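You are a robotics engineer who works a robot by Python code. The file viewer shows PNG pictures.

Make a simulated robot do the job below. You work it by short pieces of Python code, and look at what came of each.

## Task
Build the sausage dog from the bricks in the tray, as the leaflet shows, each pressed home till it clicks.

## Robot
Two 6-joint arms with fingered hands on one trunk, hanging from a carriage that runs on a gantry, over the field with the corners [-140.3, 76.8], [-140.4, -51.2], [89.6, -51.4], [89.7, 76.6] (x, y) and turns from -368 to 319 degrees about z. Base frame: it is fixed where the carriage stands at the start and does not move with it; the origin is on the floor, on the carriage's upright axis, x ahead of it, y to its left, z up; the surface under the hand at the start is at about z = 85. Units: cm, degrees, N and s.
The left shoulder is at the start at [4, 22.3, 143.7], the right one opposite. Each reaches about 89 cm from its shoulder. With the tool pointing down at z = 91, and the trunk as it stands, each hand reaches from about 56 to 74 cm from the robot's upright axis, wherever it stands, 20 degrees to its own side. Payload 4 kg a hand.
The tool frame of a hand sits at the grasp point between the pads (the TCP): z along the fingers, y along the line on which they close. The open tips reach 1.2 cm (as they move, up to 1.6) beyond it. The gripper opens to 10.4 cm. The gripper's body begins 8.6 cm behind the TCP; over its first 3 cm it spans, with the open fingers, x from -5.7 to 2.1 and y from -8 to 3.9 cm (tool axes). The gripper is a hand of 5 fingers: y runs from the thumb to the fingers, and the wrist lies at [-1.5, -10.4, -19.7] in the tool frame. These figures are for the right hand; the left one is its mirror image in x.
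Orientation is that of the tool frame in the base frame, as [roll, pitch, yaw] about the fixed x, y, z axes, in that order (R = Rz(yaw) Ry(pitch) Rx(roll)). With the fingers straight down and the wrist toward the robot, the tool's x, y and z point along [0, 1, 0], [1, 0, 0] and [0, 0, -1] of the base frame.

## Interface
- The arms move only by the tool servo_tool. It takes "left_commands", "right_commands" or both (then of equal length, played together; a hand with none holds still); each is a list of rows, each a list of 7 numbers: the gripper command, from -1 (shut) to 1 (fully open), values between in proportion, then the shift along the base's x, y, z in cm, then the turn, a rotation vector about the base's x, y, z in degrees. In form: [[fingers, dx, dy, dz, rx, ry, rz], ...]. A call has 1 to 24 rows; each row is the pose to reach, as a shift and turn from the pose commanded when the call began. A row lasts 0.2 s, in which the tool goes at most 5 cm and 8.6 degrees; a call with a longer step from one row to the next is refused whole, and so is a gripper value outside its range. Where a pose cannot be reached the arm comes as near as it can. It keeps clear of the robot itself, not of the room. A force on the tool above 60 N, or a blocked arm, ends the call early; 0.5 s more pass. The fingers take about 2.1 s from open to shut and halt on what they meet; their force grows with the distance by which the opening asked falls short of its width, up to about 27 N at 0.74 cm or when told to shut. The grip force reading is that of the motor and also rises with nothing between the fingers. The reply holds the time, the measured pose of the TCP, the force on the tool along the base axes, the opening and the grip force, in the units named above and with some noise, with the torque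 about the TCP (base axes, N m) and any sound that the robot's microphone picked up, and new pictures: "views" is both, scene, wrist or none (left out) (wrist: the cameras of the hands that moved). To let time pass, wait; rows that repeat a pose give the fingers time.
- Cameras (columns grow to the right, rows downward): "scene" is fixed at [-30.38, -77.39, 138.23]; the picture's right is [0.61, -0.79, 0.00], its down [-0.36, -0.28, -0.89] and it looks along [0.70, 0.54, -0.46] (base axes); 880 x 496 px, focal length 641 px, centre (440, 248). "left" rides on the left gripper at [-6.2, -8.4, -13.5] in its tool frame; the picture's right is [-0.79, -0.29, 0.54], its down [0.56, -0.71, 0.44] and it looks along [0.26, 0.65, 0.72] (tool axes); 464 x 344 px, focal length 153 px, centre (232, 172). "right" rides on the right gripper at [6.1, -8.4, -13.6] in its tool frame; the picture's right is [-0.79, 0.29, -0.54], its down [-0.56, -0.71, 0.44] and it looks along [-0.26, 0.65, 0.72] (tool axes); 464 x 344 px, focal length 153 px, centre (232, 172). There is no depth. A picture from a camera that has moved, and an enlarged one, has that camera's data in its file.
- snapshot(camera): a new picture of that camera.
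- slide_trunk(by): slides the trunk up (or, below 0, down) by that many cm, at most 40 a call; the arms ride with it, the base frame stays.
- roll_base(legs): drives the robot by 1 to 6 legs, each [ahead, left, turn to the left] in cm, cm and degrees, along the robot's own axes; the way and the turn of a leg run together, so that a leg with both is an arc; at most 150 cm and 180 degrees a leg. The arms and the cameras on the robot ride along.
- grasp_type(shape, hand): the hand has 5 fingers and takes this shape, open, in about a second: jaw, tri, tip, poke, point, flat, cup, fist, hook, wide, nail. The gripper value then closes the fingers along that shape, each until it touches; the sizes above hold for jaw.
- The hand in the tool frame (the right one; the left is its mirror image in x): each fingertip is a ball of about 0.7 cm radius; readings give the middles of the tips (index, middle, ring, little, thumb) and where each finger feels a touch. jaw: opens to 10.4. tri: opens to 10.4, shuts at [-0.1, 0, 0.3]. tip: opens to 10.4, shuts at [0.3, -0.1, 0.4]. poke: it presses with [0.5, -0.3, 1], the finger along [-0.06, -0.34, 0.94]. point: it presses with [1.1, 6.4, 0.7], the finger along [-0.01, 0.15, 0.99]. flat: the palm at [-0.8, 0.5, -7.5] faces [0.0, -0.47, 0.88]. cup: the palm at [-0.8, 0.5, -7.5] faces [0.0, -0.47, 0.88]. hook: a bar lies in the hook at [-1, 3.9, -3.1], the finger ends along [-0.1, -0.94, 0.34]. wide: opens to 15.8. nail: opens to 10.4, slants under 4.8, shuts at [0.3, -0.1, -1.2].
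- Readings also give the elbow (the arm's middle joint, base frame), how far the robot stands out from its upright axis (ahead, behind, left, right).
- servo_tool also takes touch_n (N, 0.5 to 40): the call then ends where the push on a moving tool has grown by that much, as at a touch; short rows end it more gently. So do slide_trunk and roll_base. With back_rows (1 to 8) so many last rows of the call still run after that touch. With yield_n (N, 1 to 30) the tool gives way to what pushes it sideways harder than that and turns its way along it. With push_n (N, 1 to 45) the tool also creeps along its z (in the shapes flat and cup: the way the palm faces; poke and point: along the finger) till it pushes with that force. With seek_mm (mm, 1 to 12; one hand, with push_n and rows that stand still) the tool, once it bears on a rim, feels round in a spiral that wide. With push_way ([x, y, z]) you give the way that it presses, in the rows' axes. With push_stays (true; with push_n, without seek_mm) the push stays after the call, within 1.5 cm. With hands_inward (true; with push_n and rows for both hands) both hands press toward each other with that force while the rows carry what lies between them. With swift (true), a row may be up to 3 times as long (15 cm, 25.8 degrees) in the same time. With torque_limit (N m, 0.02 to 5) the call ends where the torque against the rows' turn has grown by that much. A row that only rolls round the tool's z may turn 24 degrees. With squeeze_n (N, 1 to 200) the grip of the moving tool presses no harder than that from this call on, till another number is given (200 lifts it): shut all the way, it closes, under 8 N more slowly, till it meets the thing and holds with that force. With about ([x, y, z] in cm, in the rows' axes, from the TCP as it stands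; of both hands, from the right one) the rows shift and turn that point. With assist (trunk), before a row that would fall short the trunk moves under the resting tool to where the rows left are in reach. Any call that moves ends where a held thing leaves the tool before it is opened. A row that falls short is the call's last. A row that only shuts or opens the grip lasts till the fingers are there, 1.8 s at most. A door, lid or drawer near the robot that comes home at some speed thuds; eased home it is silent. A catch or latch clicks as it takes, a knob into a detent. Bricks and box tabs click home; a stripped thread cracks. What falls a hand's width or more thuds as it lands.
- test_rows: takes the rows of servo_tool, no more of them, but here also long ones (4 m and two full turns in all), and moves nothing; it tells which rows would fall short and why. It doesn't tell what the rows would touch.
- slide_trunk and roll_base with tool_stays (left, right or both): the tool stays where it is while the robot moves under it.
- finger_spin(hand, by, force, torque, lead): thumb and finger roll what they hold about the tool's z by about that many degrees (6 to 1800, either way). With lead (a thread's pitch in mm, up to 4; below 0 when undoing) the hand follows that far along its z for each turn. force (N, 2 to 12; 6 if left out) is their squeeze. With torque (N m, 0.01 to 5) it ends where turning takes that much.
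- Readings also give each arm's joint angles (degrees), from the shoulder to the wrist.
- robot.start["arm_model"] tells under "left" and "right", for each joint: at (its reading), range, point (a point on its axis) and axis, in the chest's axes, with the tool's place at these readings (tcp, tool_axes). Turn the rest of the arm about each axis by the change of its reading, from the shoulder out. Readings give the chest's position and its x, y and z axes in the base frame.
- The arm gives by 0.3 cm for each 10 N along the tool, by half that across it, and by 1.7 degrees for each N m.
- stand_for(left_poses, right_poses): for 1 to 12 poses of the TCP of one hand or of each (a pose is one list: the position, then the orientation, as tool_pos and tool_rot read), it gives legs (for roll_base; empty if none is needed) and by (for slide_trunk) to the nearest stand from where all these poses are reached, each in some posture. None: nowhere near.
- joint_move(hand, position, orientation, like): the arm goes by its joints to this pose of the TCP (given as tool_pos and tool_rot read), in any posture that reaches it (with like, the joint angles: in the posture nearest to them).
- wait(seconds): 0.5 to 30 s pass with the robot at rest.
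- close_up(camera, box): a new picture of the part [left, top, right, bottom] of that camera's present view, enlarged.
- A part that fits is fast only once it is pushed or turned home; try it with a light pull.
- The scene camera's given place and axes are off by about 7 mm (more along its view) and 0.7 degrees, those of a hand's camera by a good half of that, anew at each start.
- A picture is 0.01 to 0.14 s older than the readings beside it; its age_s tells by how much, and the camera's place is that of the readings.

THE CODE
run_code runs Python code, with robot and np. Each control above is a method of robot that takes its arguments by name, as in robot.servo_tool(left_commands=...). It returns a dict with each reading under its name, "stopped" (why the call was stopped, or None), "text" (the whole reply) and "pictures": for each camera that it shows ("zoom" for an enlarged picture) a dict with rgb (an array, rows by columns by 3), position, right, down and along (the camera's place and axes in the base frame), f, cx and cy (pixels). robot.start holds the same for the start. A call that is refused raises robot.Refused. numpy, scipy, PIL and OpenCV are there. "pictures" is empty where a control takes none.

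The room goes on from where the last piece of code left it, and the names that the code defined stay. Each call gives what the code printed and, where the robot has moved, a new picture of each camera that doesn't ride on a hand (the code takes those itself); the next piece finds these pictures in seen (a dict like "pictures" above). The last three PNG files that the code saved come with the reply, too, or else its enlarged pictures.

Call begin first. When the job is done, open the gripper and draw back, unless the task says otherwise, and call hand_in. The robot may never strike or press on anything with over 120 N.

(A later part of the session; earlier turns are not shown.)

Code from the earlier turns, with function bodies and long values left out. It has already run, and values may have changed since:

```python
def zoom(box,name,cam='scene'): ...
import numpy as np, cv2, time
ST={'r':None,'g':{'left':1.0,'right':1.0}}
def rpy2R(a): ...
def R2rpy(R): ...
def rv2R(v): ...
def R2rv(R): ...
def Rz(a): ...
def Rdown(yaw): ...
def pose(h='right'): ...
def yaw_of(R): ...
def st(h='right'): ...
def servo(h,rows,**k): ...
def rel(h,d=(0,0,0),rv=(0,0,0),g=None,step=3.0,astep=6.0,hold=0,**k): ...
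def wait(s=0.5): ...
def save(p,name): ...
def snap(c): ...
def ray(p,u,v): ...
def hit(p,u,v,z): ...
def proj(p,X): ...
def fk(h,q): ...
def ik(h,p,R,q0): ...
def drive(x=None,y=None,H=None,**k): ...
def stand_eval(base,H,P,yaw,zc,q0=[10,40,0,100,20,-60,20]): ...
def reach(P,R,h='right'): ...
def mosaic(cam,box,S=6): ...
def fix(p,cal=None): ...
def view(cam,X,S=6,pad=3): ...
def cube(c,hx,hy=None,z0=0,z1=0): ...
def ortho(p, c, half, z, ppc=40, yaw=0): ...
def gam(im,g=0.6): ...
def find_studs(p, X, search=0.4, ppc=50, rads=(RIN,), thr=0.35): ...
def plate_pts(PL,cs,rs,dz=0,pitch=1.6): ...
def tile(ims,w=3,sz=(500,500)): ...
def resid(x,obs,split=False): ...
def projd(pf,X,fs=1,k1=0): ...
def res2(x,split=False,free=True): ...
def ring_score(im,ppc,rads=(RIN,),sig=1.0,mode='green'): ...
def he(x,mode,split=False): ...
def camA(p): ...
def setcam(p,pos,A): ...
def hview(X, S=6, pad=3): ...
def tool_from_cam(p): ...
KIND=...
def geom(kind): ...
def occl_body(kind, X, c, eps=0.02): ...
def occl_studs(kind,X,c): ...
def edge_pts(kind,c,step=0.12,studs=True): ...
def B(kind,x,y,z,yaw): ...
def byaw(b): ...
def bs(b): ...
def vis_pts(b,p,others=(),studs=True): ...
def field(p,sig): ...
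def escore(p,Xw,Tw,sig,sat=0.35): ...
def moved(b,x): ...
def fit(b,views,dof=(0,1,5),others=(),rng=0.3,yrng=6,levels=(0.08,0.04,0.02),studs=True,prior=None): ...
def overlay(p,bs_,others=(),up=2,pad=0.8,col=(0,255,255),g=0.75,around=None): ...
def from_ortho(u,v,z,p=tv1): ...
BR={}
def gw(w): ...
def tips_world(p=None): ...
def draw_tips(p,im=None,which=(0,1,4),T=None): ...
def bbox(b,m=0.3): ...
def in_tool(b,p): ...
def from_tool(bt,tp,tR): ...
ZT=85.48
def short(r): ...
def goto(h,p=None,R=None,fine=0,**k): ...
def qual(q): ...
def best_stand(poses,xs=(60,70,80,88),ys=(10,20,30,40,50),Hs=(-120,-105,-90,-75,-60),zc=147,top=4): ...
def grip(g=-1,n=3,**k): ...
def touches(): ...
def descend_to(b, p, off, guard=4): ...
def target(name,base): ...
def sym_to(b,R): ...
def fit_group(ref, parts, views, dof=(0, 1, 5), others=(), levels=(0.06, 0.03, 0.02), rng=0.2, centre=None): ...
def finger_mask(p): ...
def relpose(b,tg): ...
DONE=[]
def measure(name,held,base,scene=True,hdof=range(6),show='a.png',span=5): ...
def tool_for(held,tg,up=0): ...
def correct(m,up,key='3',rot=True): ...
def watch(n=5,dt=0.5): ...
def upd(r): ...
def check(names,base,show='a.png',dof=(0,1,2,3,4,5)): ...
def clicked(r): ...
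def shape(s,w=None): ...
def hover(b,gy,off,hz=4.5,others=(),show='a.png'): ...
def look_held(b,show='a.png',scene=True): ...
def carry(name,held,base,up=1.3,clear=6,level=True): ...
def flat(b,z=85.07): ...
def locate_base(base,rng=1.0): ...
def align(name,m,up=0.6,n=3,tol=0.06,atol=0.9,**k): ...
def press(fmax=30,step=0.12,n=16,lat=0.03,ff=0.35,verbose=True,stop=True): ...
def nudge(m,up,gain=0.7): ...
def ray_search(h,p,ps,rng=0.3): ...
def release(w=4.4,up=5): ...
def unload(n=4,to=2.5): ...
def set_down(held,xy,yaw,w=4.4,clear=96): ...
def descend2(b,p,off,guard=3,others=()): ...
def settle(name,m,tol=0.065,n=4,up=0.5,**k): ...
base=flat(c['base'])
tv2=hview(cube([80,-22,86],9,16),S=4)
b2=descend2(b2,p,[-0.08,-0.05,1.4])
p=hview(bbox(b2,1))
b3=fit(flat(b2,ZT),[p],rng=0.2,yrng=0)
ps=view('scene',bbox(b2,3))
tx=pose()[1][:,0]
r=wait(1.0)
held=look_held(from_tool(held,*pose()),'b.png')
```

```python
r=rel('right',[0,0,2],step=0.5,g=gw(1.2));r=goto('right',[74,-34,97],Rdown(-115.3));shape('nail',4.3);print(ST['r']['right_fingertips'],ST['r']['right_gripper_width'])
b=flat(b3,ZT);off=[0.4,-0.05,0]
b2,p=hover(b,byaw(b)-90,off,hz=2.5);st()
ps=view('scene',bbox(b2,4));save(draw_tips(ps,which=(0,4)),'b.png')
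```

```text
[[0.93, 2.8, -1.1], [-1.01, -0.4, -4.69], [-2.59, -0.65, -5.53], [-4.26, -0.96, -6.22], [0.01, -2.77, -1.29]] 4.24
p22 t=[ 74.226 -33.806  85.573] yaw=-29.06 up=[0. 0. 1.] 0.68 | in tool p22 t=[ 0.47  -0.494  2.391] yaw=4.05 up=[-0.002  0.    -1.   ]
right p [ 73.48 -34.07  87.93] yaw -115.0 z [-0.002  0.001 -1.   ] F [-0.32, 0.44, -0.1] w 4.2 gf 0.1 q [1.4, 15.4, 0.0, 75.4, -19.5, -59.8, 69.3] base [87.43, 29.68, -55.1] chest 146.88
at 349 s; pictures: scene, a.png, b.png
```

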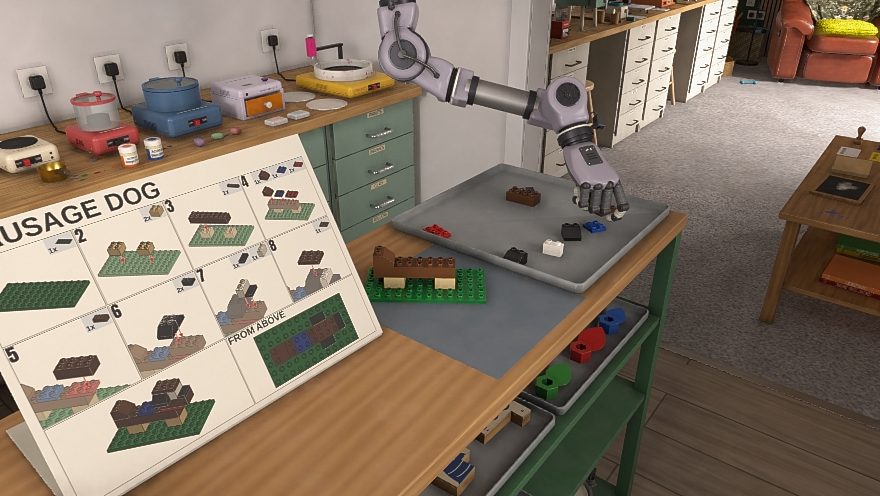

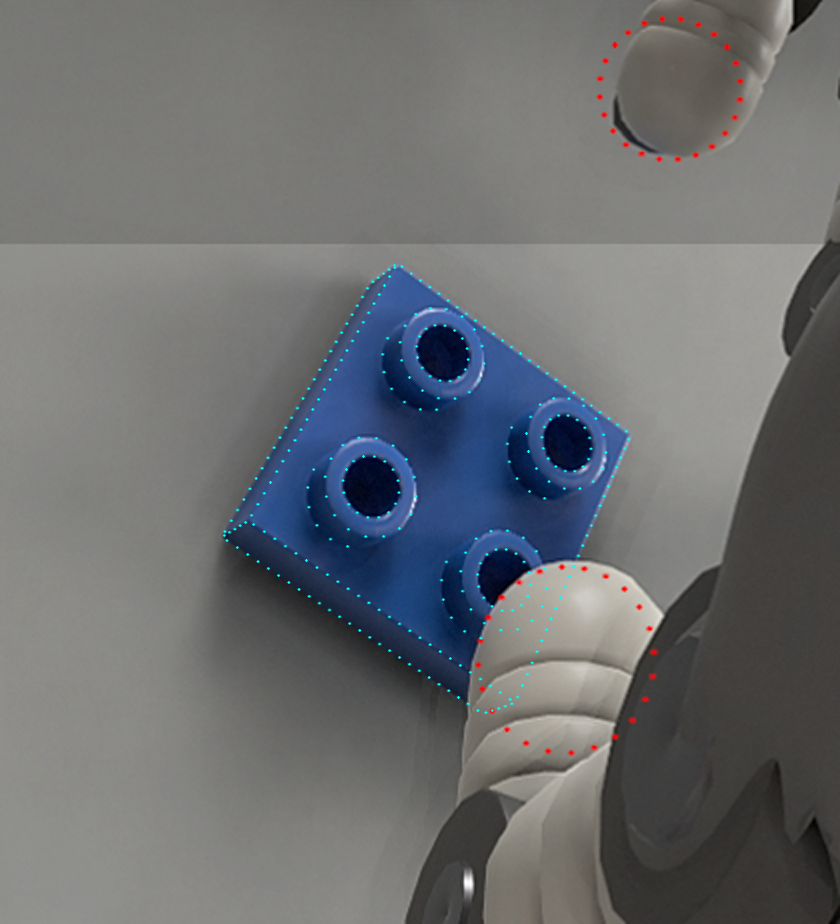

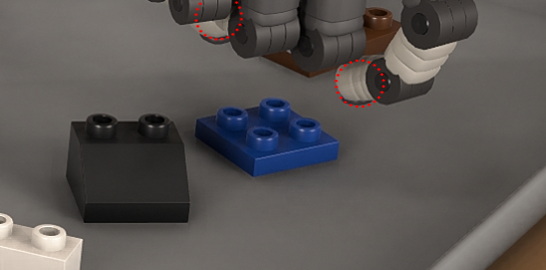

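```python
b2,p=hover(flat(b2,ZT),byaw(b2)-90,off,hz=1.8,show=None)
b2=flat(b2,ZT);r=descend_to(b2,p,[0.4,-0.03,0.3],guard=2);wait()
p=hview(bbox(b2,1));p['mask']=finger_mask(p);b3=fit(b2,[p],rng=0.2,yrng=0);print(bs(in_tool(b3,p)))
tp,tR=tool_from_cam(p);d=b3['t']-(tp+tR@[0.4,-0.03,0]);rel('right',[d[0]*.8,d[1]*.8,0])
r=rel('right',[0,0,-1.1],step=0.07,touch_n=2);r=wait();st();print(touches())
p=hview(bbox(b2,2));p['mask']=finger_mask(p);b3=fit(b3,[p],rng=0.2,yrng=0);print(bs(in_tool(b3,p)))
ps=view('scene',bbox(b2,4));save(tile([overlay(p,b3,pad=2),overlay(ps,b3,pad=4,up=3)],2,(800,600)),'a.png')
```

```text
p22 t=[ 74.158 -33.786  85.552] yaw=-29.04 up=[0. 0. 1.] 0.68 | in tool p22 t=[ 0.45  -0.127  1.735] yaw=-0.16 up=[-0.     0.002 -1.   ]
p22 t=[ 0.497 -0.017  0.348] yaw=-0.27 up=[-0.003  0.006 -1.   ]
STOPPED: stopped in row 13 (right hand): the force on the tool changed by as much as was asked; the commanded pose now lies on the row's line, as far along as the tool got
right p [ 73.83 -33.68  85.05] yaw -119.2 z [-0.004 -0.004 -1.   ] F [-0.14, 0.21, -0.2] w 4.27 gf 0.1 q [3.6, 13.1, 0.0, 67.2, -24.8, -56.6, 76.2] base [87.43, 29.68, -55.1] chest 146.88
[]
p22 t=[ 0.308  0.061 -0.403] yaw=-0.19 up=[-0.003  0.007 -1.   ]
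at 359 s; pictures: scene, a.png
```

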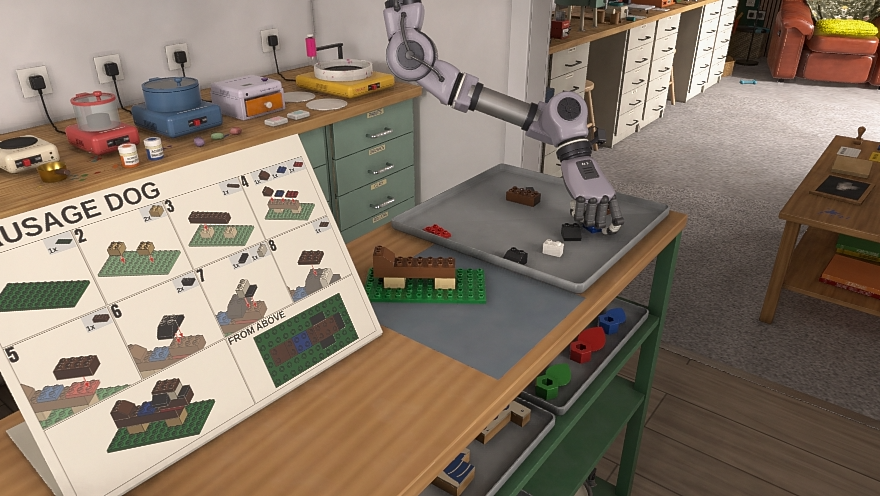

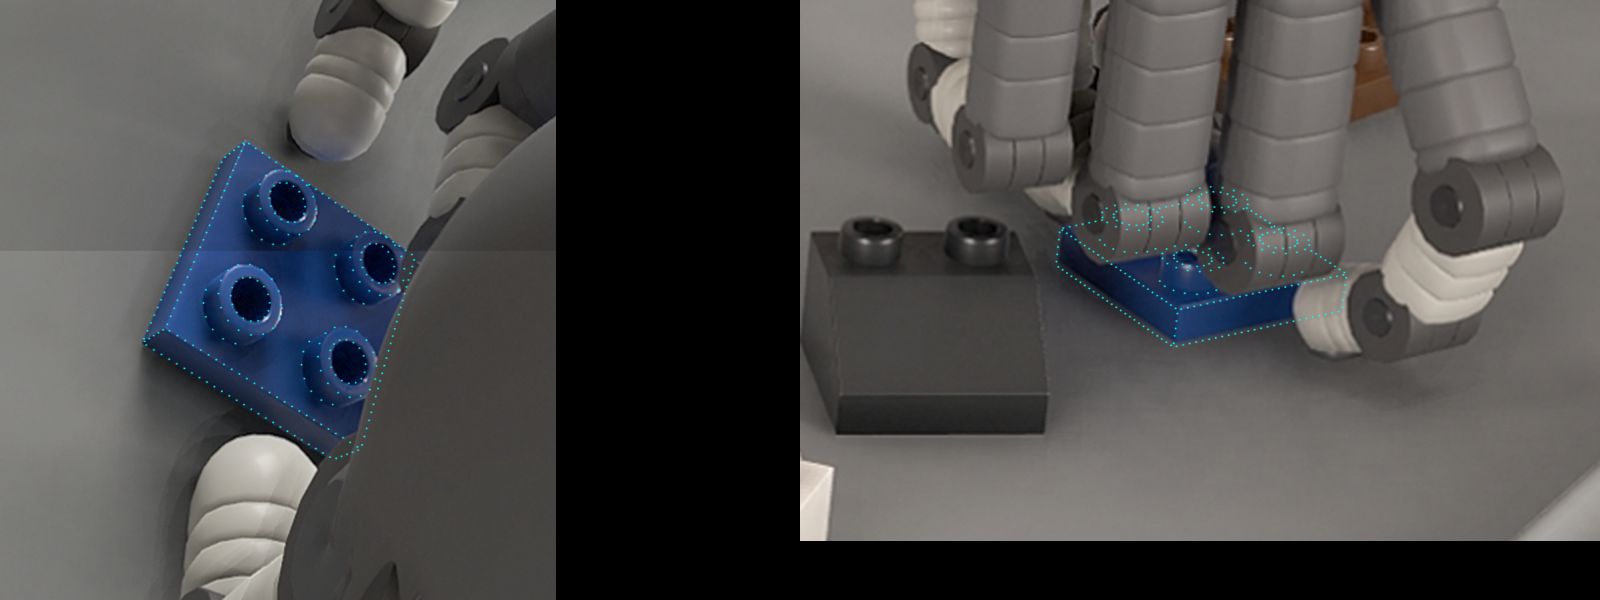

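```python
g0=ST['g']['right']
r=servo('right',[[g0,0,0,0,0,0,0]]*4,push_n=3);st();print(touches())
r=servo('right',[[-1,0,0,0,0,0,0]]*4,push_n=3,squeeze_n=5);st();print(touches(),r['right_fingertips'])
r=rel('right',[0,0,1.6],step=0.8);r=wait(1.0);st()
held=look_held(dict(b3,t=b3['t']+[0,0,1.5]),'b.png')
```

```text
right p [ 73.71 -33.69  85.07] yaw -119.2 z [-0.003 -0.005 -1.   ] F [-0.11, 0.82, 3.34] w 4.17 gf 0.1 q [3.7, 13.1, 0.0, 67.1, -24.7, -56.5, 76.2] base [87.43, 29.68, -55.1] chest 146.88
['right_touch: [[1.2, 2.22, -0.53], -, -, -, [0.53, -2.49, -0.5]]']
right p [ 73.64 -33.66  84.87] yaw -119.2 z [-0.004 -0.004 -1.   ] F [-0.03, -0.08, 2.33] w 2.87 gf 5.2 q [3.7, 13.1, 0.0, 67.0, -24.8, -56.4, 76.3] base [87.43, 29.68, -55.1] chest 146.88
['right_touch: [[0.78, 1.38, -1.11], -, -, -, [0.07, -1.66, -1.06]]'] [[0.85, 1.83, -1.26], [-1.02, -0.45, -5.07], [-2.6, -0.63, -5.9], [-4.22, -0.94, -6.56], [0.1, -2.23, -1.43]]
right p [ 73.72 -33.65  86.42] yaw -119.2 z [-0.004 -0.004 -1.   ] F [0.06, -0.02, -0.22] w 2.46 gf 5.0 q [2.7, 13.6, 0.0, 71.0, -23.5, -59.2, 74.9] base [87.43, 29.68, -55.1] chest 146.88
held p22 t=[ 0.274 -0.241 -0.148] yaw=-6.77 up=[ 0.118  0.001 -0.993] 0.70 world p22 t=[ 74.096 -33.523  86.621] yaw=-22.48 up=[ 0.109 -0.054  0.993]
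2.46 [[0.8, 1.79, -1.2], [-1.04, -0.28, -5.67], [-2.59, -0.5, -6.31], [-4.32, -0.79, -6.87], [0.03, -2.36, -1.27]] ['right_touch: [[0.33, 1.4, -0.54], -, -, -, [-0.4, -1.67, -0.58]]']
at 363 s; pictures: scene, b.png
```

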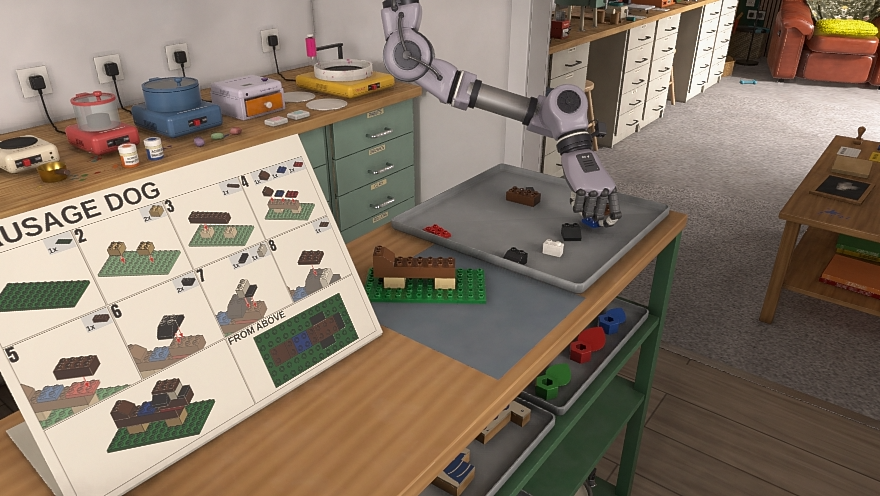

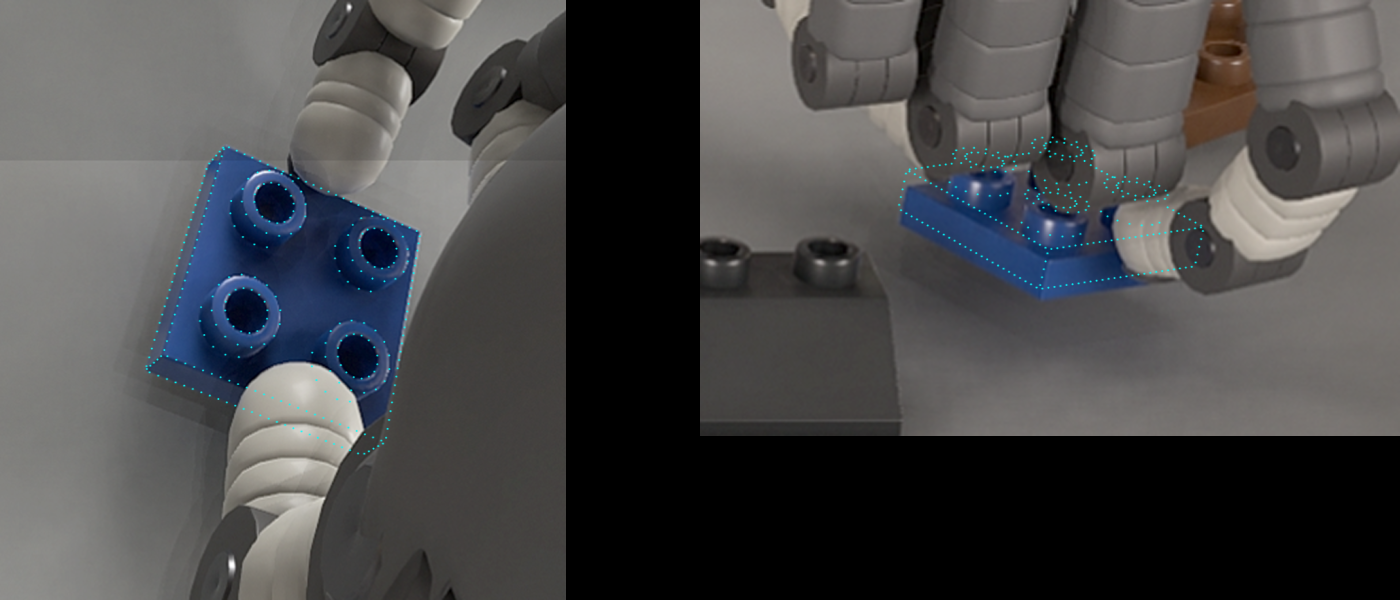

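```python
r=rel('right',[0,0,8],step=1.5);r=goto('right',[70,-33,98],step=1.5)
r=drive(88,40,-68);st();r=wait()
held=look_held(from_tool(held,*pose()),'b.png')
base=locate_base(base,0.3)
tg=target('blue',base);P,R=tool_for(held,tg,1.3);print(P,R,reach(P,R))
```

```text
right p [ 57.1  -17.22  98.15] yaw -131.9 z [-0.005 -0.005 -1.   ] F [-0.1, 0.1, -1.1] w 2.46 gf 4.5 q [-5.5, 25.1, 0.0, 98.9, -10.0, -78.9, 70.4] base [88.1, 40.06, -67.9] chest 146.86
held p22 t=[ 0.273 -0.248 -0.175] yaw=-6.79 up=[ 0.137 -0.003 -0.991] 0.73 world p22 t=[ 57.532 -17.235  98.311] yaw=-35.10 up=[ 0.111 -0.085  0.99 ]
2.46 [[0.8, 1.79, -1.2], [-1.04, -0.28, -5.67], [-2.59, -0.5, -6.31], [-4.32, -0.79, -6.87], [0.04, -2.2, -1.29]] ['right_touch: [[0.27, 1.38, -0.52], -, -, -, [-0.4, -1.74, -0.56]]']
scene base base t=[ 38.846 -21.36   85.07 ] yaw=-54.08 up=[0. 0. 1.] 0.66
[ 37.571 -19.97   90.638] [[ 0.483 -0.873  0.069]
 [-0.865 -0.488 -0.118]
 [ 0.137 -0.003 -0.991]] (array([ -4.,  40.,   0.,  65.,   4., -51.,  90.]), 0.0, 62, array([ 49.,  18., 120.]), array([ 45., -11., 110.]))
at 369 s; pictures: scene, b.png
```

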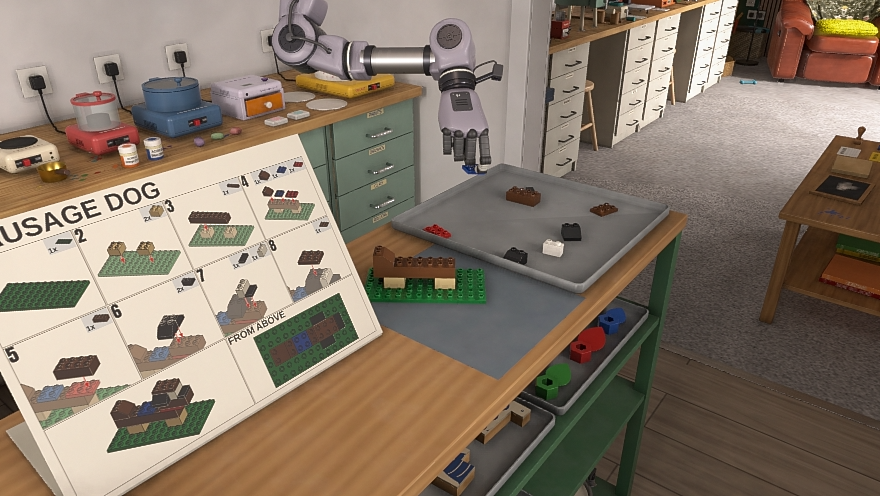

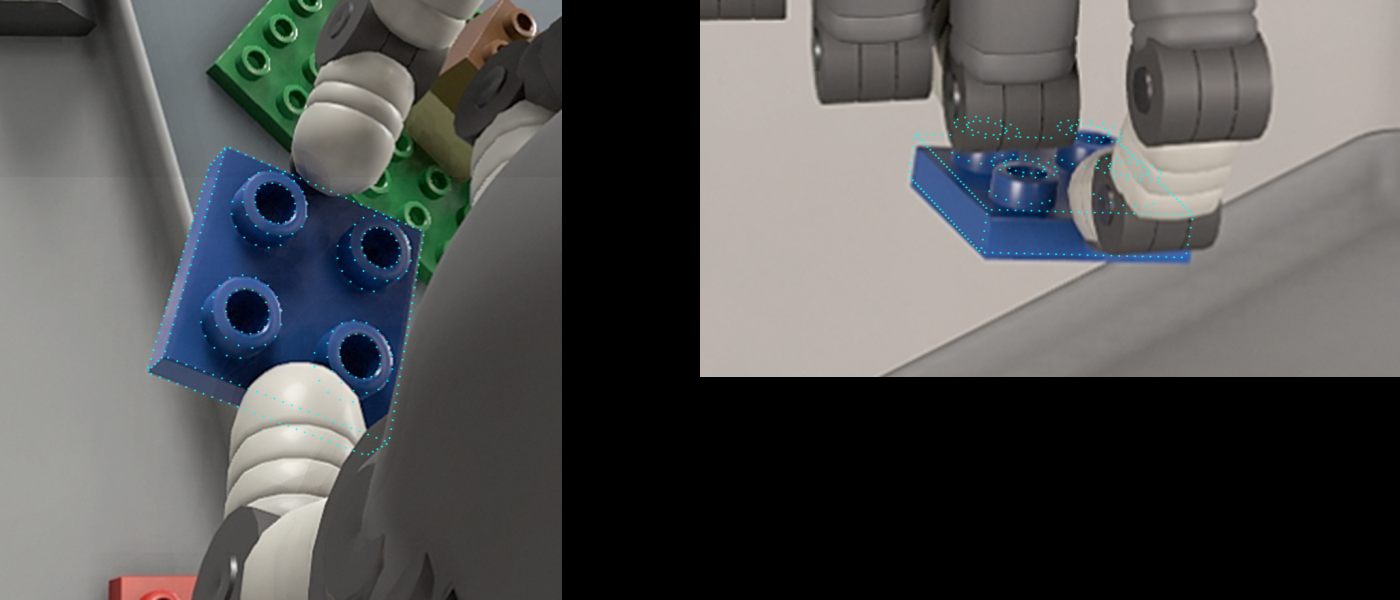

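```python
carry('blue',held,base,up=1.5,clear=6)
m=measure('blue',held,base,span=4)
```

```text
to [ 37.571 -19.97   90.838] -150.8073069313779 (array([ -5.,  40.,   0.,  66.,   4., -52.,  90.]), 0.0, 61, array([ 49.,  18., 120.]), array([ 45., -11., 110.]))
hand cam: base base t=[ 38.884 -21.274  85.14 ] yaw=-54.02 up=[-0.    -0.001  1.   ] 0.69 
   held in tool p22 t=[ 0.289 -0.267 -0.188] yaw=-7.06 up=[ 0.141  0.002 -0.99 ] 0.75 
   OFFSET [ 0.007 -0.116  1.529] ROT [-0.033  0.284  0.071]
   both cams OFFSET [-0.005 -0.149  1.486] ROT [-0.875  0.039  0.068] 0.69
at 373 s; pictures: scene, a.png
```

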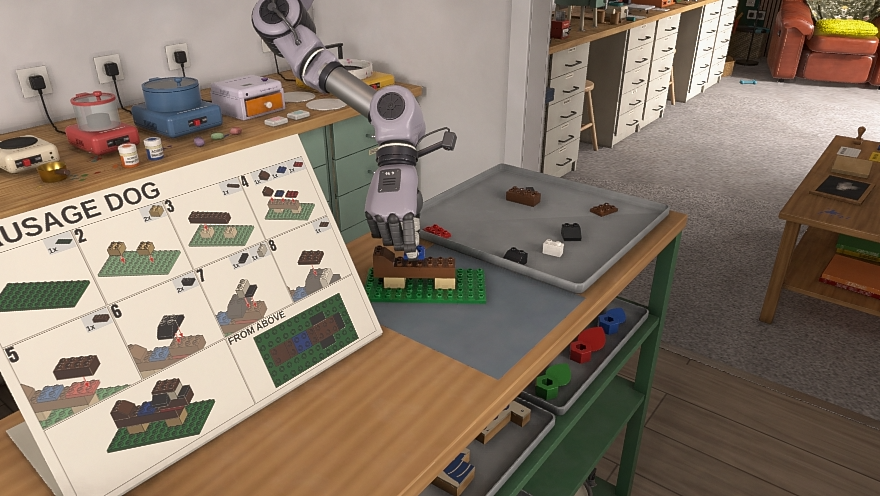

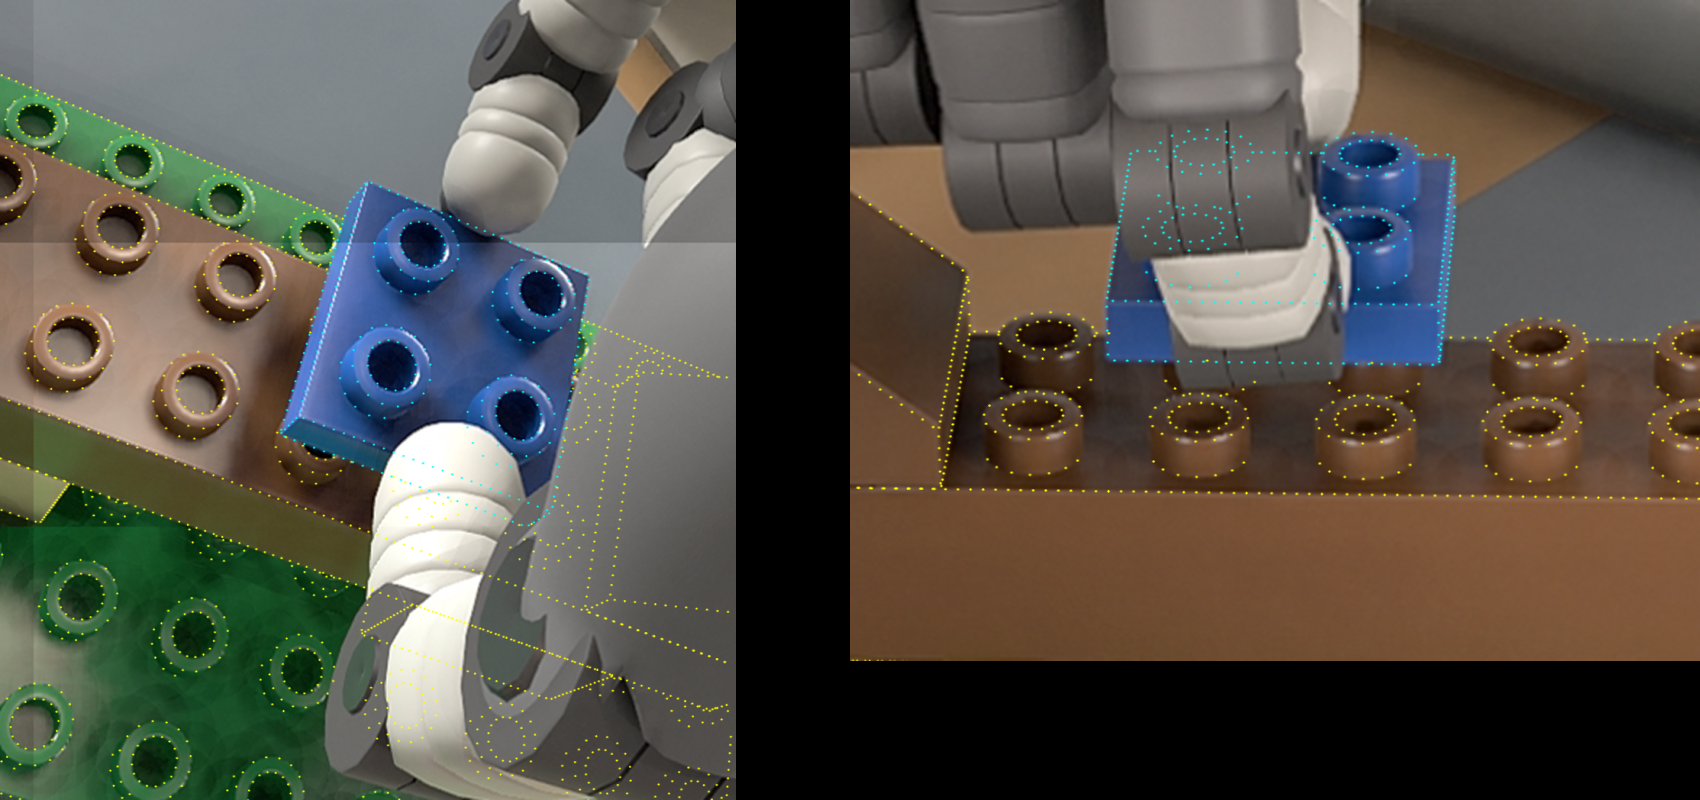

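```python
m,ok=settle('blue',m,tol=0.04,span=4,up=0.5,n=5);print(ok)
if ok:
    got=press(2.5,step=0.09,n=7,ff=0)
    m=measure('blue',m['held'],m['base'],span=4);print(touches())
```

```text
hand cam: base base t=[ 38.953 -21.214  85.159] yaw=-54.04 up=[ 0.    -0.002  1.   ] 0.69 
   held in tool p22 t=[ 0.301 -0.293 -0.224] yaw=-7.09 up=[ 0.143  0.007 -0.99 ] 0.75 
   OFFSET [ 0.062 -0.022  0.553] ROT [ 1.425  0.43  -0.245]
   both cams OFFSET [ 0.037 -0.071  0.481] ROT [ 0.51   0.784 -0.198] 0.69
hand cam: base base t=[ 38.937 -21.41   85.163] yaw=-54.07 up=[ 0.    -0.001  1.   ] 0.71 
   held in tool p22 t=[ 0.302 -0.296 -0.217] yaw=-7.11 up=[ 0.14   0.012 -0.99 ] 0.75 
   OFFSET [-0.039 -0.025  0.547] ROT [ 1.671  0.193 -0.191]
   both cams OFFSET [-0.068 -0.075  0.482] ROT [ 0.594  0.857 -0.078] 0.69
hand cam: base base t=[ 38.942 -21.267  85.158] yaw=-54.02 up=[-0. -0.  1.] 0.70 
   held in tool p22 t=[ 0.305 -0.301 -0.226] yaw=-7.04 up=[ 0.139  0.011 -0.99 ] 0.75 
   OFFSET [0.013 0.041 0.592] ROT [ 1.318 -0.637 -0.231]
   both cams OFFSET [-0.014 -0.013  0.519] ROT [ 0.32   0.053 -0.028] 0.68
True
   [37.63, -20.1, 89.72] [-0.35 -0.65  0.21] 2.46
   [37.62, -20.04, 89.71] [0.19 0.76 2.05] 2.48
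   [37.6, -20.08, 89.66] [0.51 1.5  4.09] 2.49
hand cam: base base t=[ 38.866 -21.421  85.092] yaw=-53.82 up=[-0.    -0.001  1.   ] 0.70 
   held in tool p22 t=[ 0.294 -0.304 -0.256] yaw=-7.15 up=[ 0.147  0.009 -0.989] 0.75 
   OFFSET [0.034 0.06  0.4  ] ROT [ 1.274 -0.147 -0.249]
   both cams OFFSET [0.018 0.01  0.332] ROT [ 0.371 -0.042 -0.016] 0.70
['right_touch: [[0.36, 1.4, -0.65], -, -, -, [-0.29, -1.69, -0.61]]']
at 380 s; pictures: scene, a.png
```

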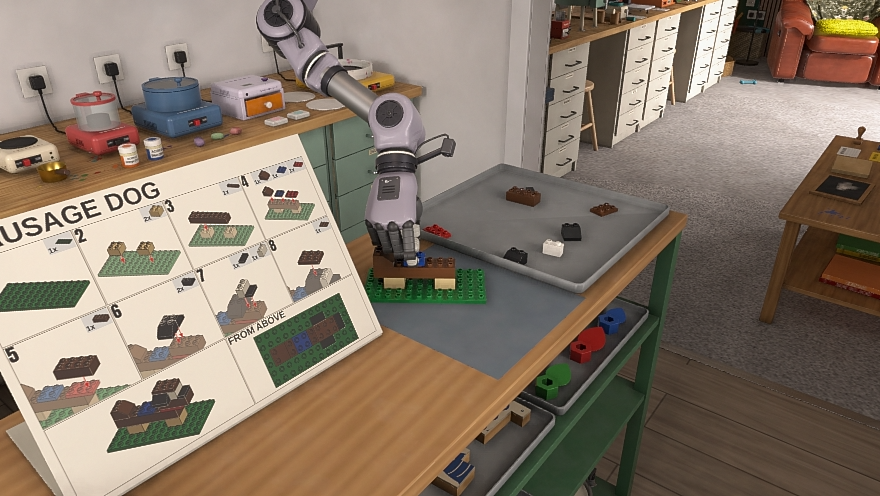

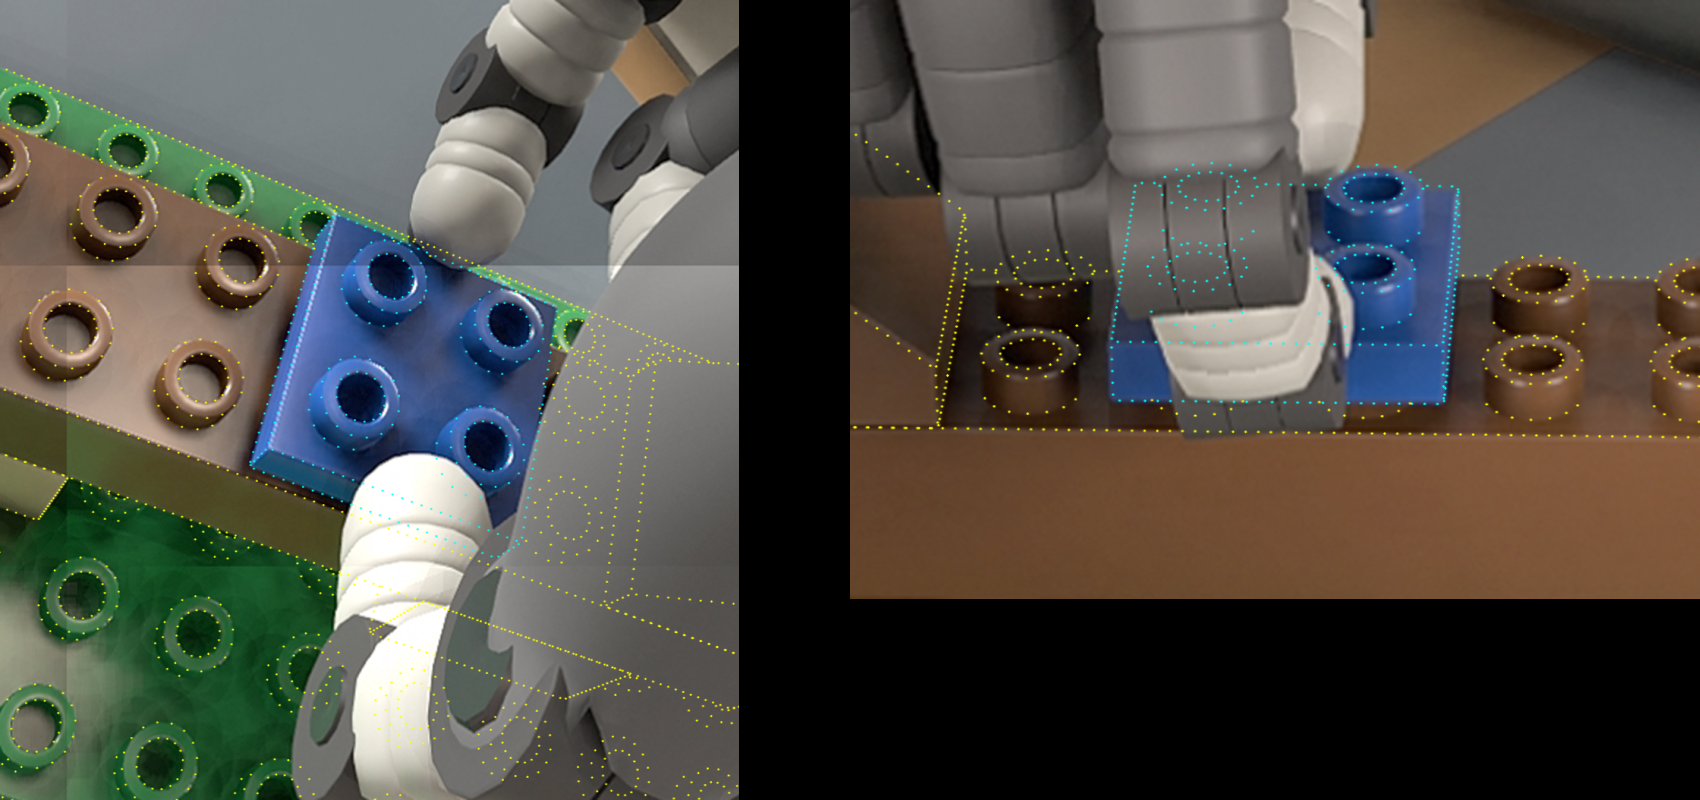

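```python
r=grip(-1,squeeze_n=9);st()
got=press(13,step=0.12,n=14);print(got,touches(),ST['r']['right_fingertips'])
m=measure('blue',m['held'],m['base'],span=4)
```

```text
right p [ 37.6  -20.09  89.66] yaw -151.3 z [ 0.081 -0.122 -0.989] F [0.35, 1.26, 3.77] w 2.42 gf 9.1 q [-3.3, 39.1, 0.0, 62.7, 3.7, -49.4, 90.0] base [88.11, 40.1, -67.9] chest 146.86
   [37.54, -20.01, 89.69] [0.33 1.22 5.98] 2.47
   [37.56, -19.99, 89.69] [-0.65 -0.95  5.39] 2.47
   [37.57, -19.99, 89.66] [-0.64 -0.54  7.15] 2.51
   [37.57, -19.97, 89.65] [-0.58  0.8   8.98] 2.57
   [37.57, -19.96, 89.62] [ 0.33 -0.1   9.15] 2.57
   [37.6, -19.94, 89.6] [-1.63 -0.5   8.88] 2.61
   [37.62, -19.96, 89.31] [-0.29 -1.17  9.84] 2.62
  >> heard: click
   [37.65, -20.03, 89.28] [ 1.09 -0.01 12.16] 2.71
True ['right_touch: [[0.43, 1.51, -0.65], -, -, -, [-0.29, -1.66, -0.7]]'] [[0.76, 1.88, -1.2], [-1.02, -0.16, -5.94], [-2.68, -0.49, -6.48], [-4.29, -0.69, -6.98], [-0.03, -2.14, -1.43]]
hand cam: base base t=[ 38.837 -21.454  85.191] yaw=-53.83 up=[-0.    -0.001  1.   ] 0.69 
   held in tool p22 t=[ 0.295 -0.209 -0.37 ] yaw=-7.36 up=[ 0.161  0.017 -0.987] 0.74 
   OFFSET [0.024 0.055 0.062] ROT [ 1.368  0.286 -0.098]
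   both cams OFFSET [0.012 0.018 0.015] ROT [ 0.536  0.306 -0.084] 0.69
at 388 s; pictures: scene, a.png
```

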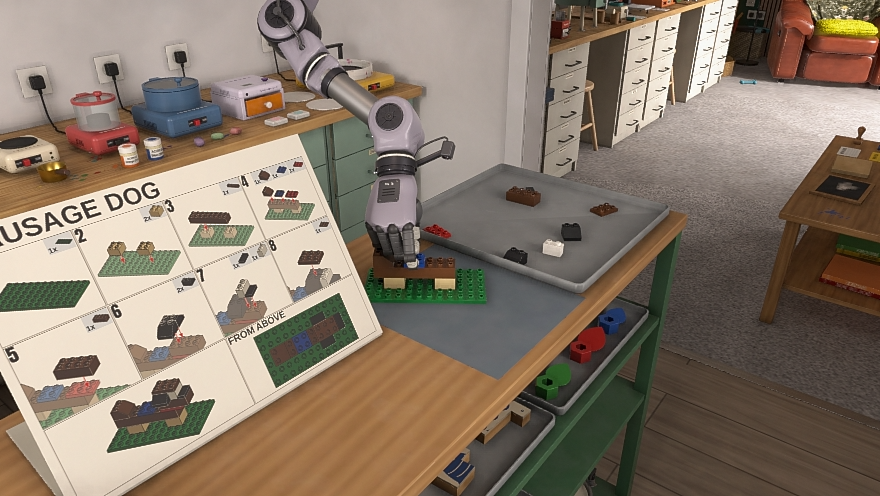

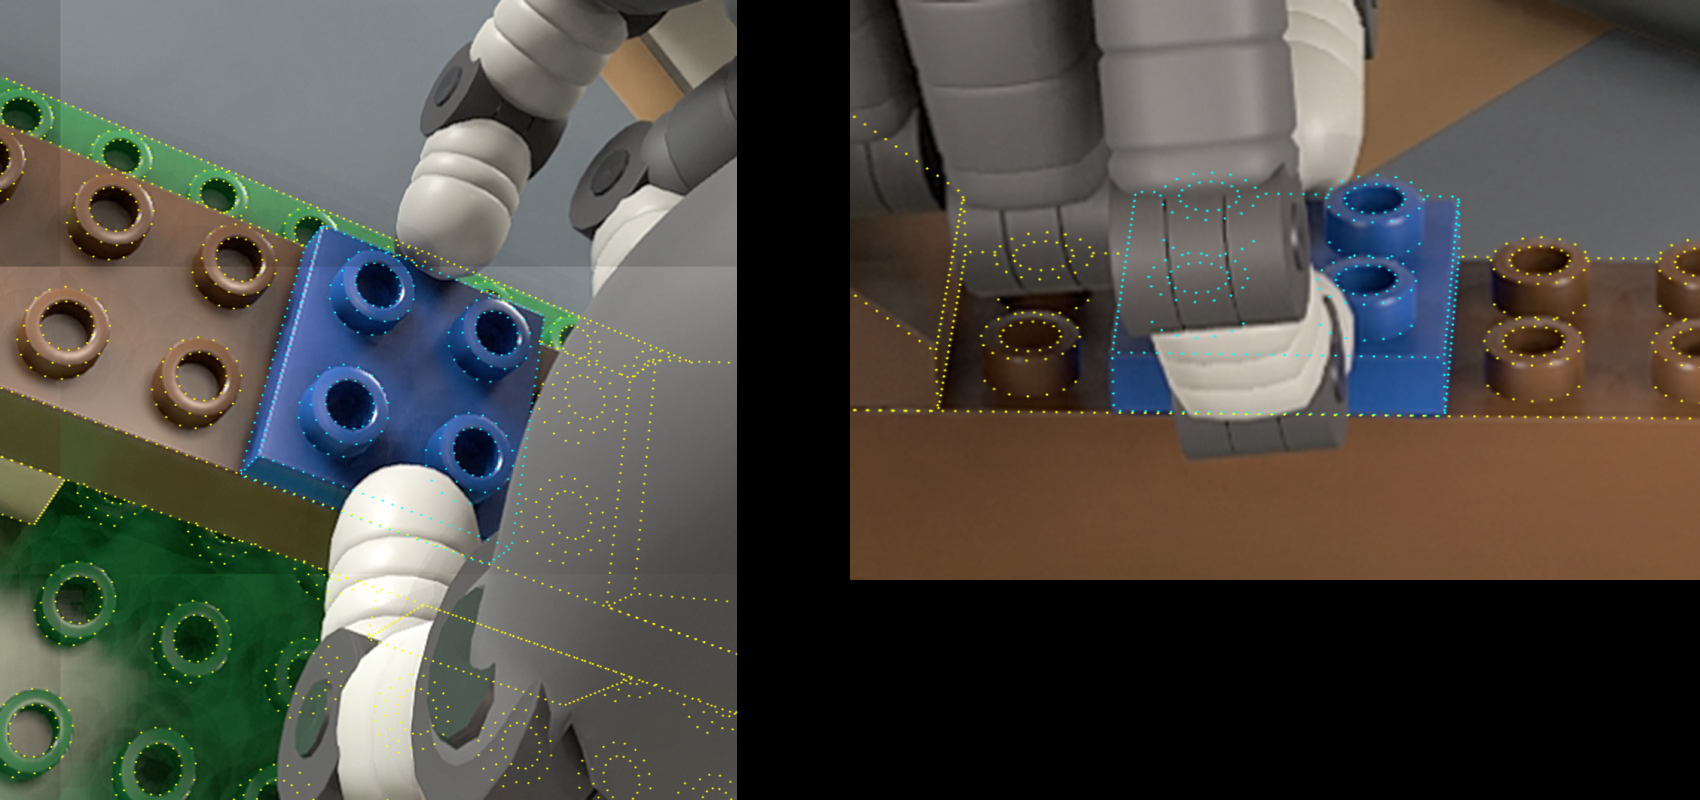

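```python
release(w=4.2,up=7);st()
c=check(['blue'],flat(m['base']));DONE.append('blue');base=flat(c['base'])
b=BR['red'];print(bs(b));print(reach(b['t'],Rdown(byaw(b)-180)),reach(b['t'],Rdown(byaw(b)-90)),reach([62,-20,85],Rdown(-60)))
```

```text
right p [ 37.59 -19.95  95.96] yaw -151.3 z [ 0.081 -0.126 -0.989] F [0.05, -0.08, 0.25] w 4.15 gf 0.1 q [-11.5, 47.7, 0.0, 78.3, 11.0, -58.5, 94.6] base [88.11, 40.1, -67.9] chest 146.87
base base t=[ 38.86  -21.324  85.191] yaw=-53.82 up=[-0.001 -0.002  1.   ] 0.68
blue OFFSET [ 0.006 -0.011  0.006] ROT [-0.613  0.228  0.25 ] 0.70
p23 t=[ 54.253 -11.706  85.48 ] yaw=72.98 up=[0. 0. 1.]
(array([-18.,  26.,   0.,  84.,  -6., -41.,  57.]), 0.0, 48, array([ 53.,  28., 116.]), array([ 56.,  -1., 105.])) (array([  1.,  41.,   0.,  39., -84.,  62.,  68.]), 0.0, 37, array([ 49.,  16., 121.]), array([ 44., -10., 105.])) (array([  2.,  27.,   0.,  72.,  43., -41., -24.]), 0.0, 50, array([ 56.,  18., 116.]), array([ 55., -12., 105.]))
at 395 s; pictures: scene, a.png
```

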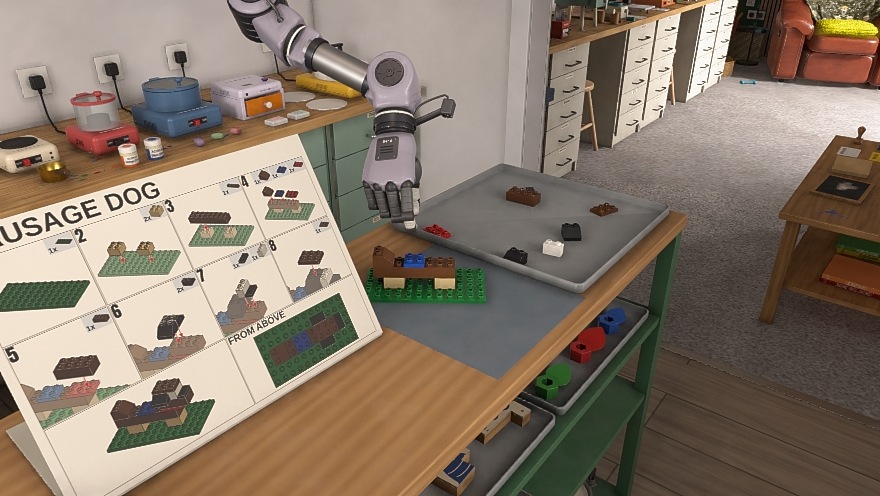

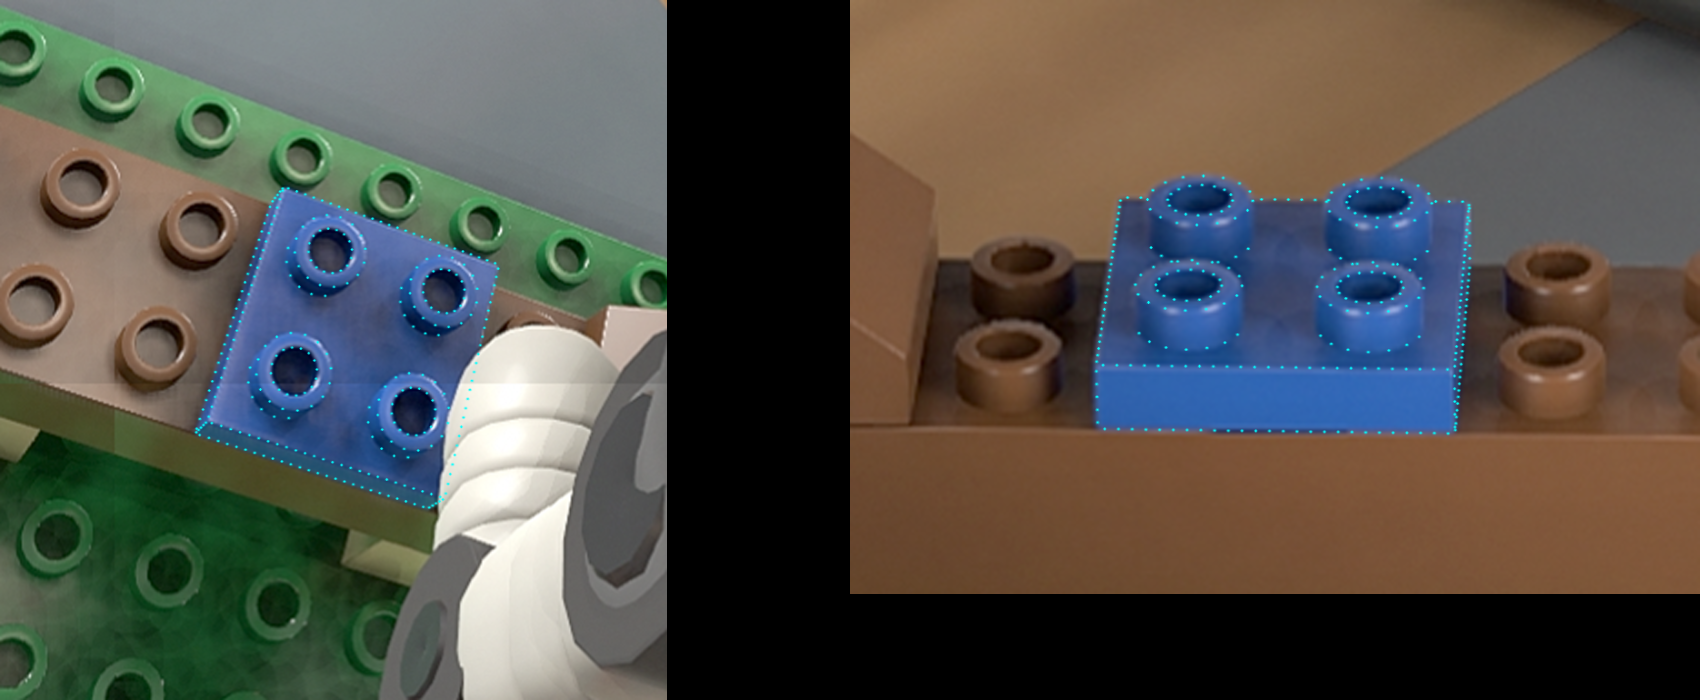

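```python
r=goto('right',[46,-20,100],Rdown(-145));r=goto('right',[60,-18,100]);shape('poke')
R=Rdown(-145);cp=b['t']+b['R']@[-0.8,0,0.64];PK=np.array([0.48,-0.17,0.95])
r=goto('right',cp-R@PK+[0,0,5],R);r=goto('right',cp-R@PK+[0,0,2],R,fine=1);wait()
p=hview(bbox(b,1.5));p['mask']=finger_mask(p);b2=fit(b,[p]);print(bs(b2),b2['score'])
tp,tR=tool_from_cam(p);cp=b2['t']+b2['R']@[-0.8,0,0.64];d=cp-(tp+tR@PK);print(d)
rel('right',[d[0],d[1],-1.0]);rel('right',[0,0,-1.3],step=0.1,touch_n=1.5);wait();st();print(touches())
p=hview(bbox(b,2));save(overlay(p,b2,pad=2),'a.png')
```

```text
p23 t=[ 54.122 -11.794  85.48 ] yaw=73.01 up=[0. 0. 1.] 0.6960358774901781
[-0.    -0.176 -2.035]
STOPPED: stopped in row 13 (right hand): the force on the tool changed by as much as was asked; the commanded pose now lies on the row's line, as far along as the tool got
right p [ 53.49 -12.26  87.19] yaw -145.3 z [-0.003 -0.002 -1.   ] F [0.18, 0.31, 1.37] w 0.0 gf 0.1 q [-9.3, 20.5, 0.0, 82.3, -18.0, -67.7, 88.1] base [88.11, 40.1, -67.9] chest 146.87
['right_touch: [[0.91, 0.05, 1.01], -, -, -, -]']
at 407 s; pictures: scene, a.png
```

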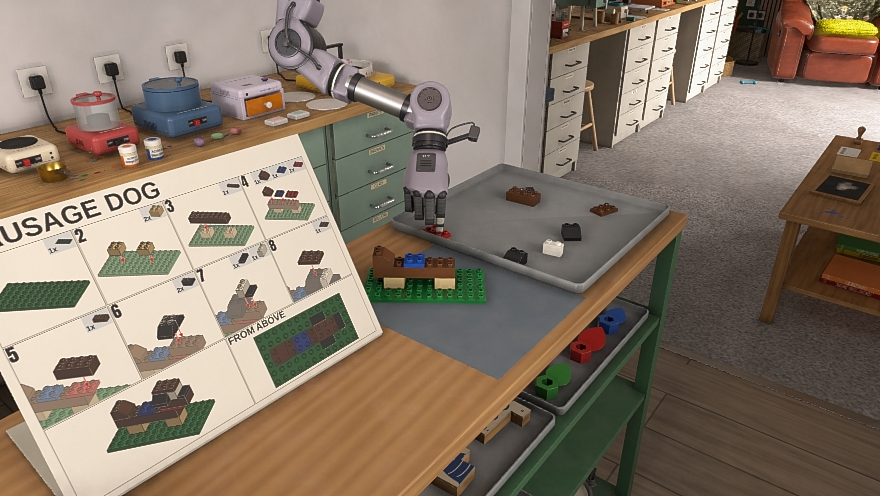

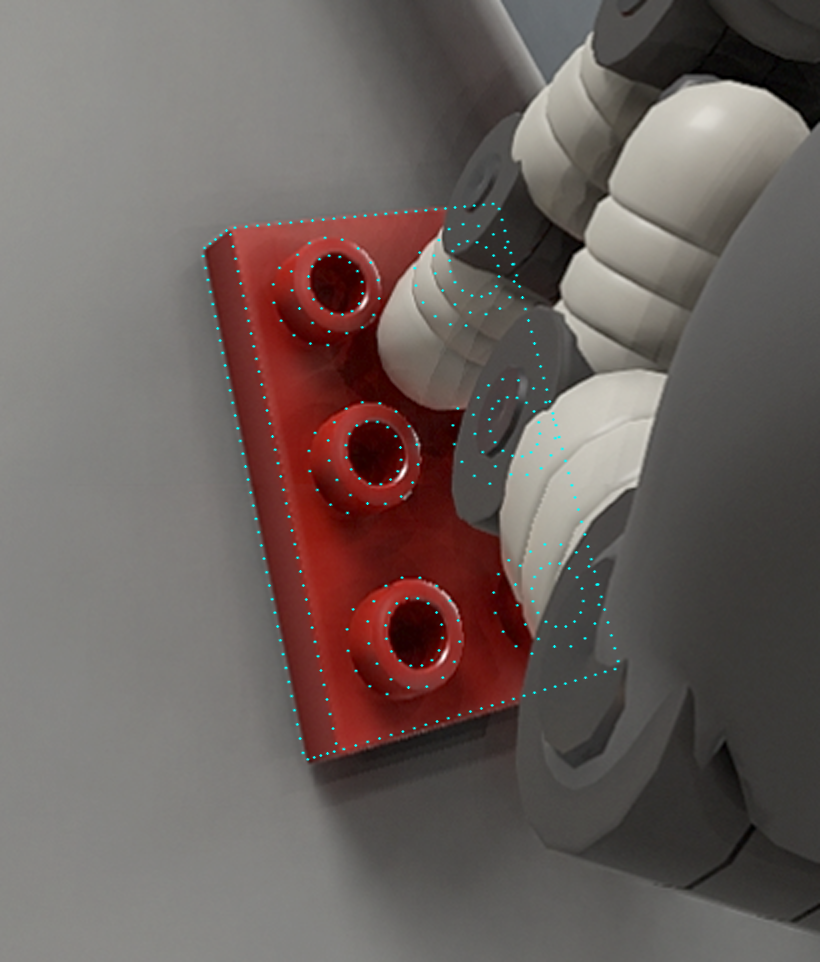

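```python
rows=[]
for i in range(1,9): rows.append([-1,0.45*i,-0.1*i,0,0,0,0])
for i in range(1,15): rows.append([-1,3.6+0.35*i,-0.8-0.4*i,0,0,0,3.2*i])
r=servo('right',rows,push_n=2,push_way=[0,0,-1],about=list(map(float,pose()[1]@PK)));st()
rel('right',[0,0,5],step=1);wait()
X=tips_world()[0]
ps=view('scene',cube([X[0],X[1],85.5],6,6,0,1));p=hview(cube([X[0],X[1],85.5],5,5,0,1))
save(tile([ortho(p,X,6,86.5,ppc=50),ps['rgb']],2,(700,600)),'a.png');print(X)
```

```text
right p [ 61.9  -19.11  87.26] yaw -100.3 z [-0.003  0.004 -1.   ] F [0.0, 0.4, 2.5] w 0.0 gf 0.0 q [-2.6, 18.9, 0.0, 79.2, -4.3, -46.5, 40.6] base [88.11, 40.1, -67.9] chest 146.87
[ 62.196 -19.317  91.868]
at 413 s; pictures: scene, a.png
```

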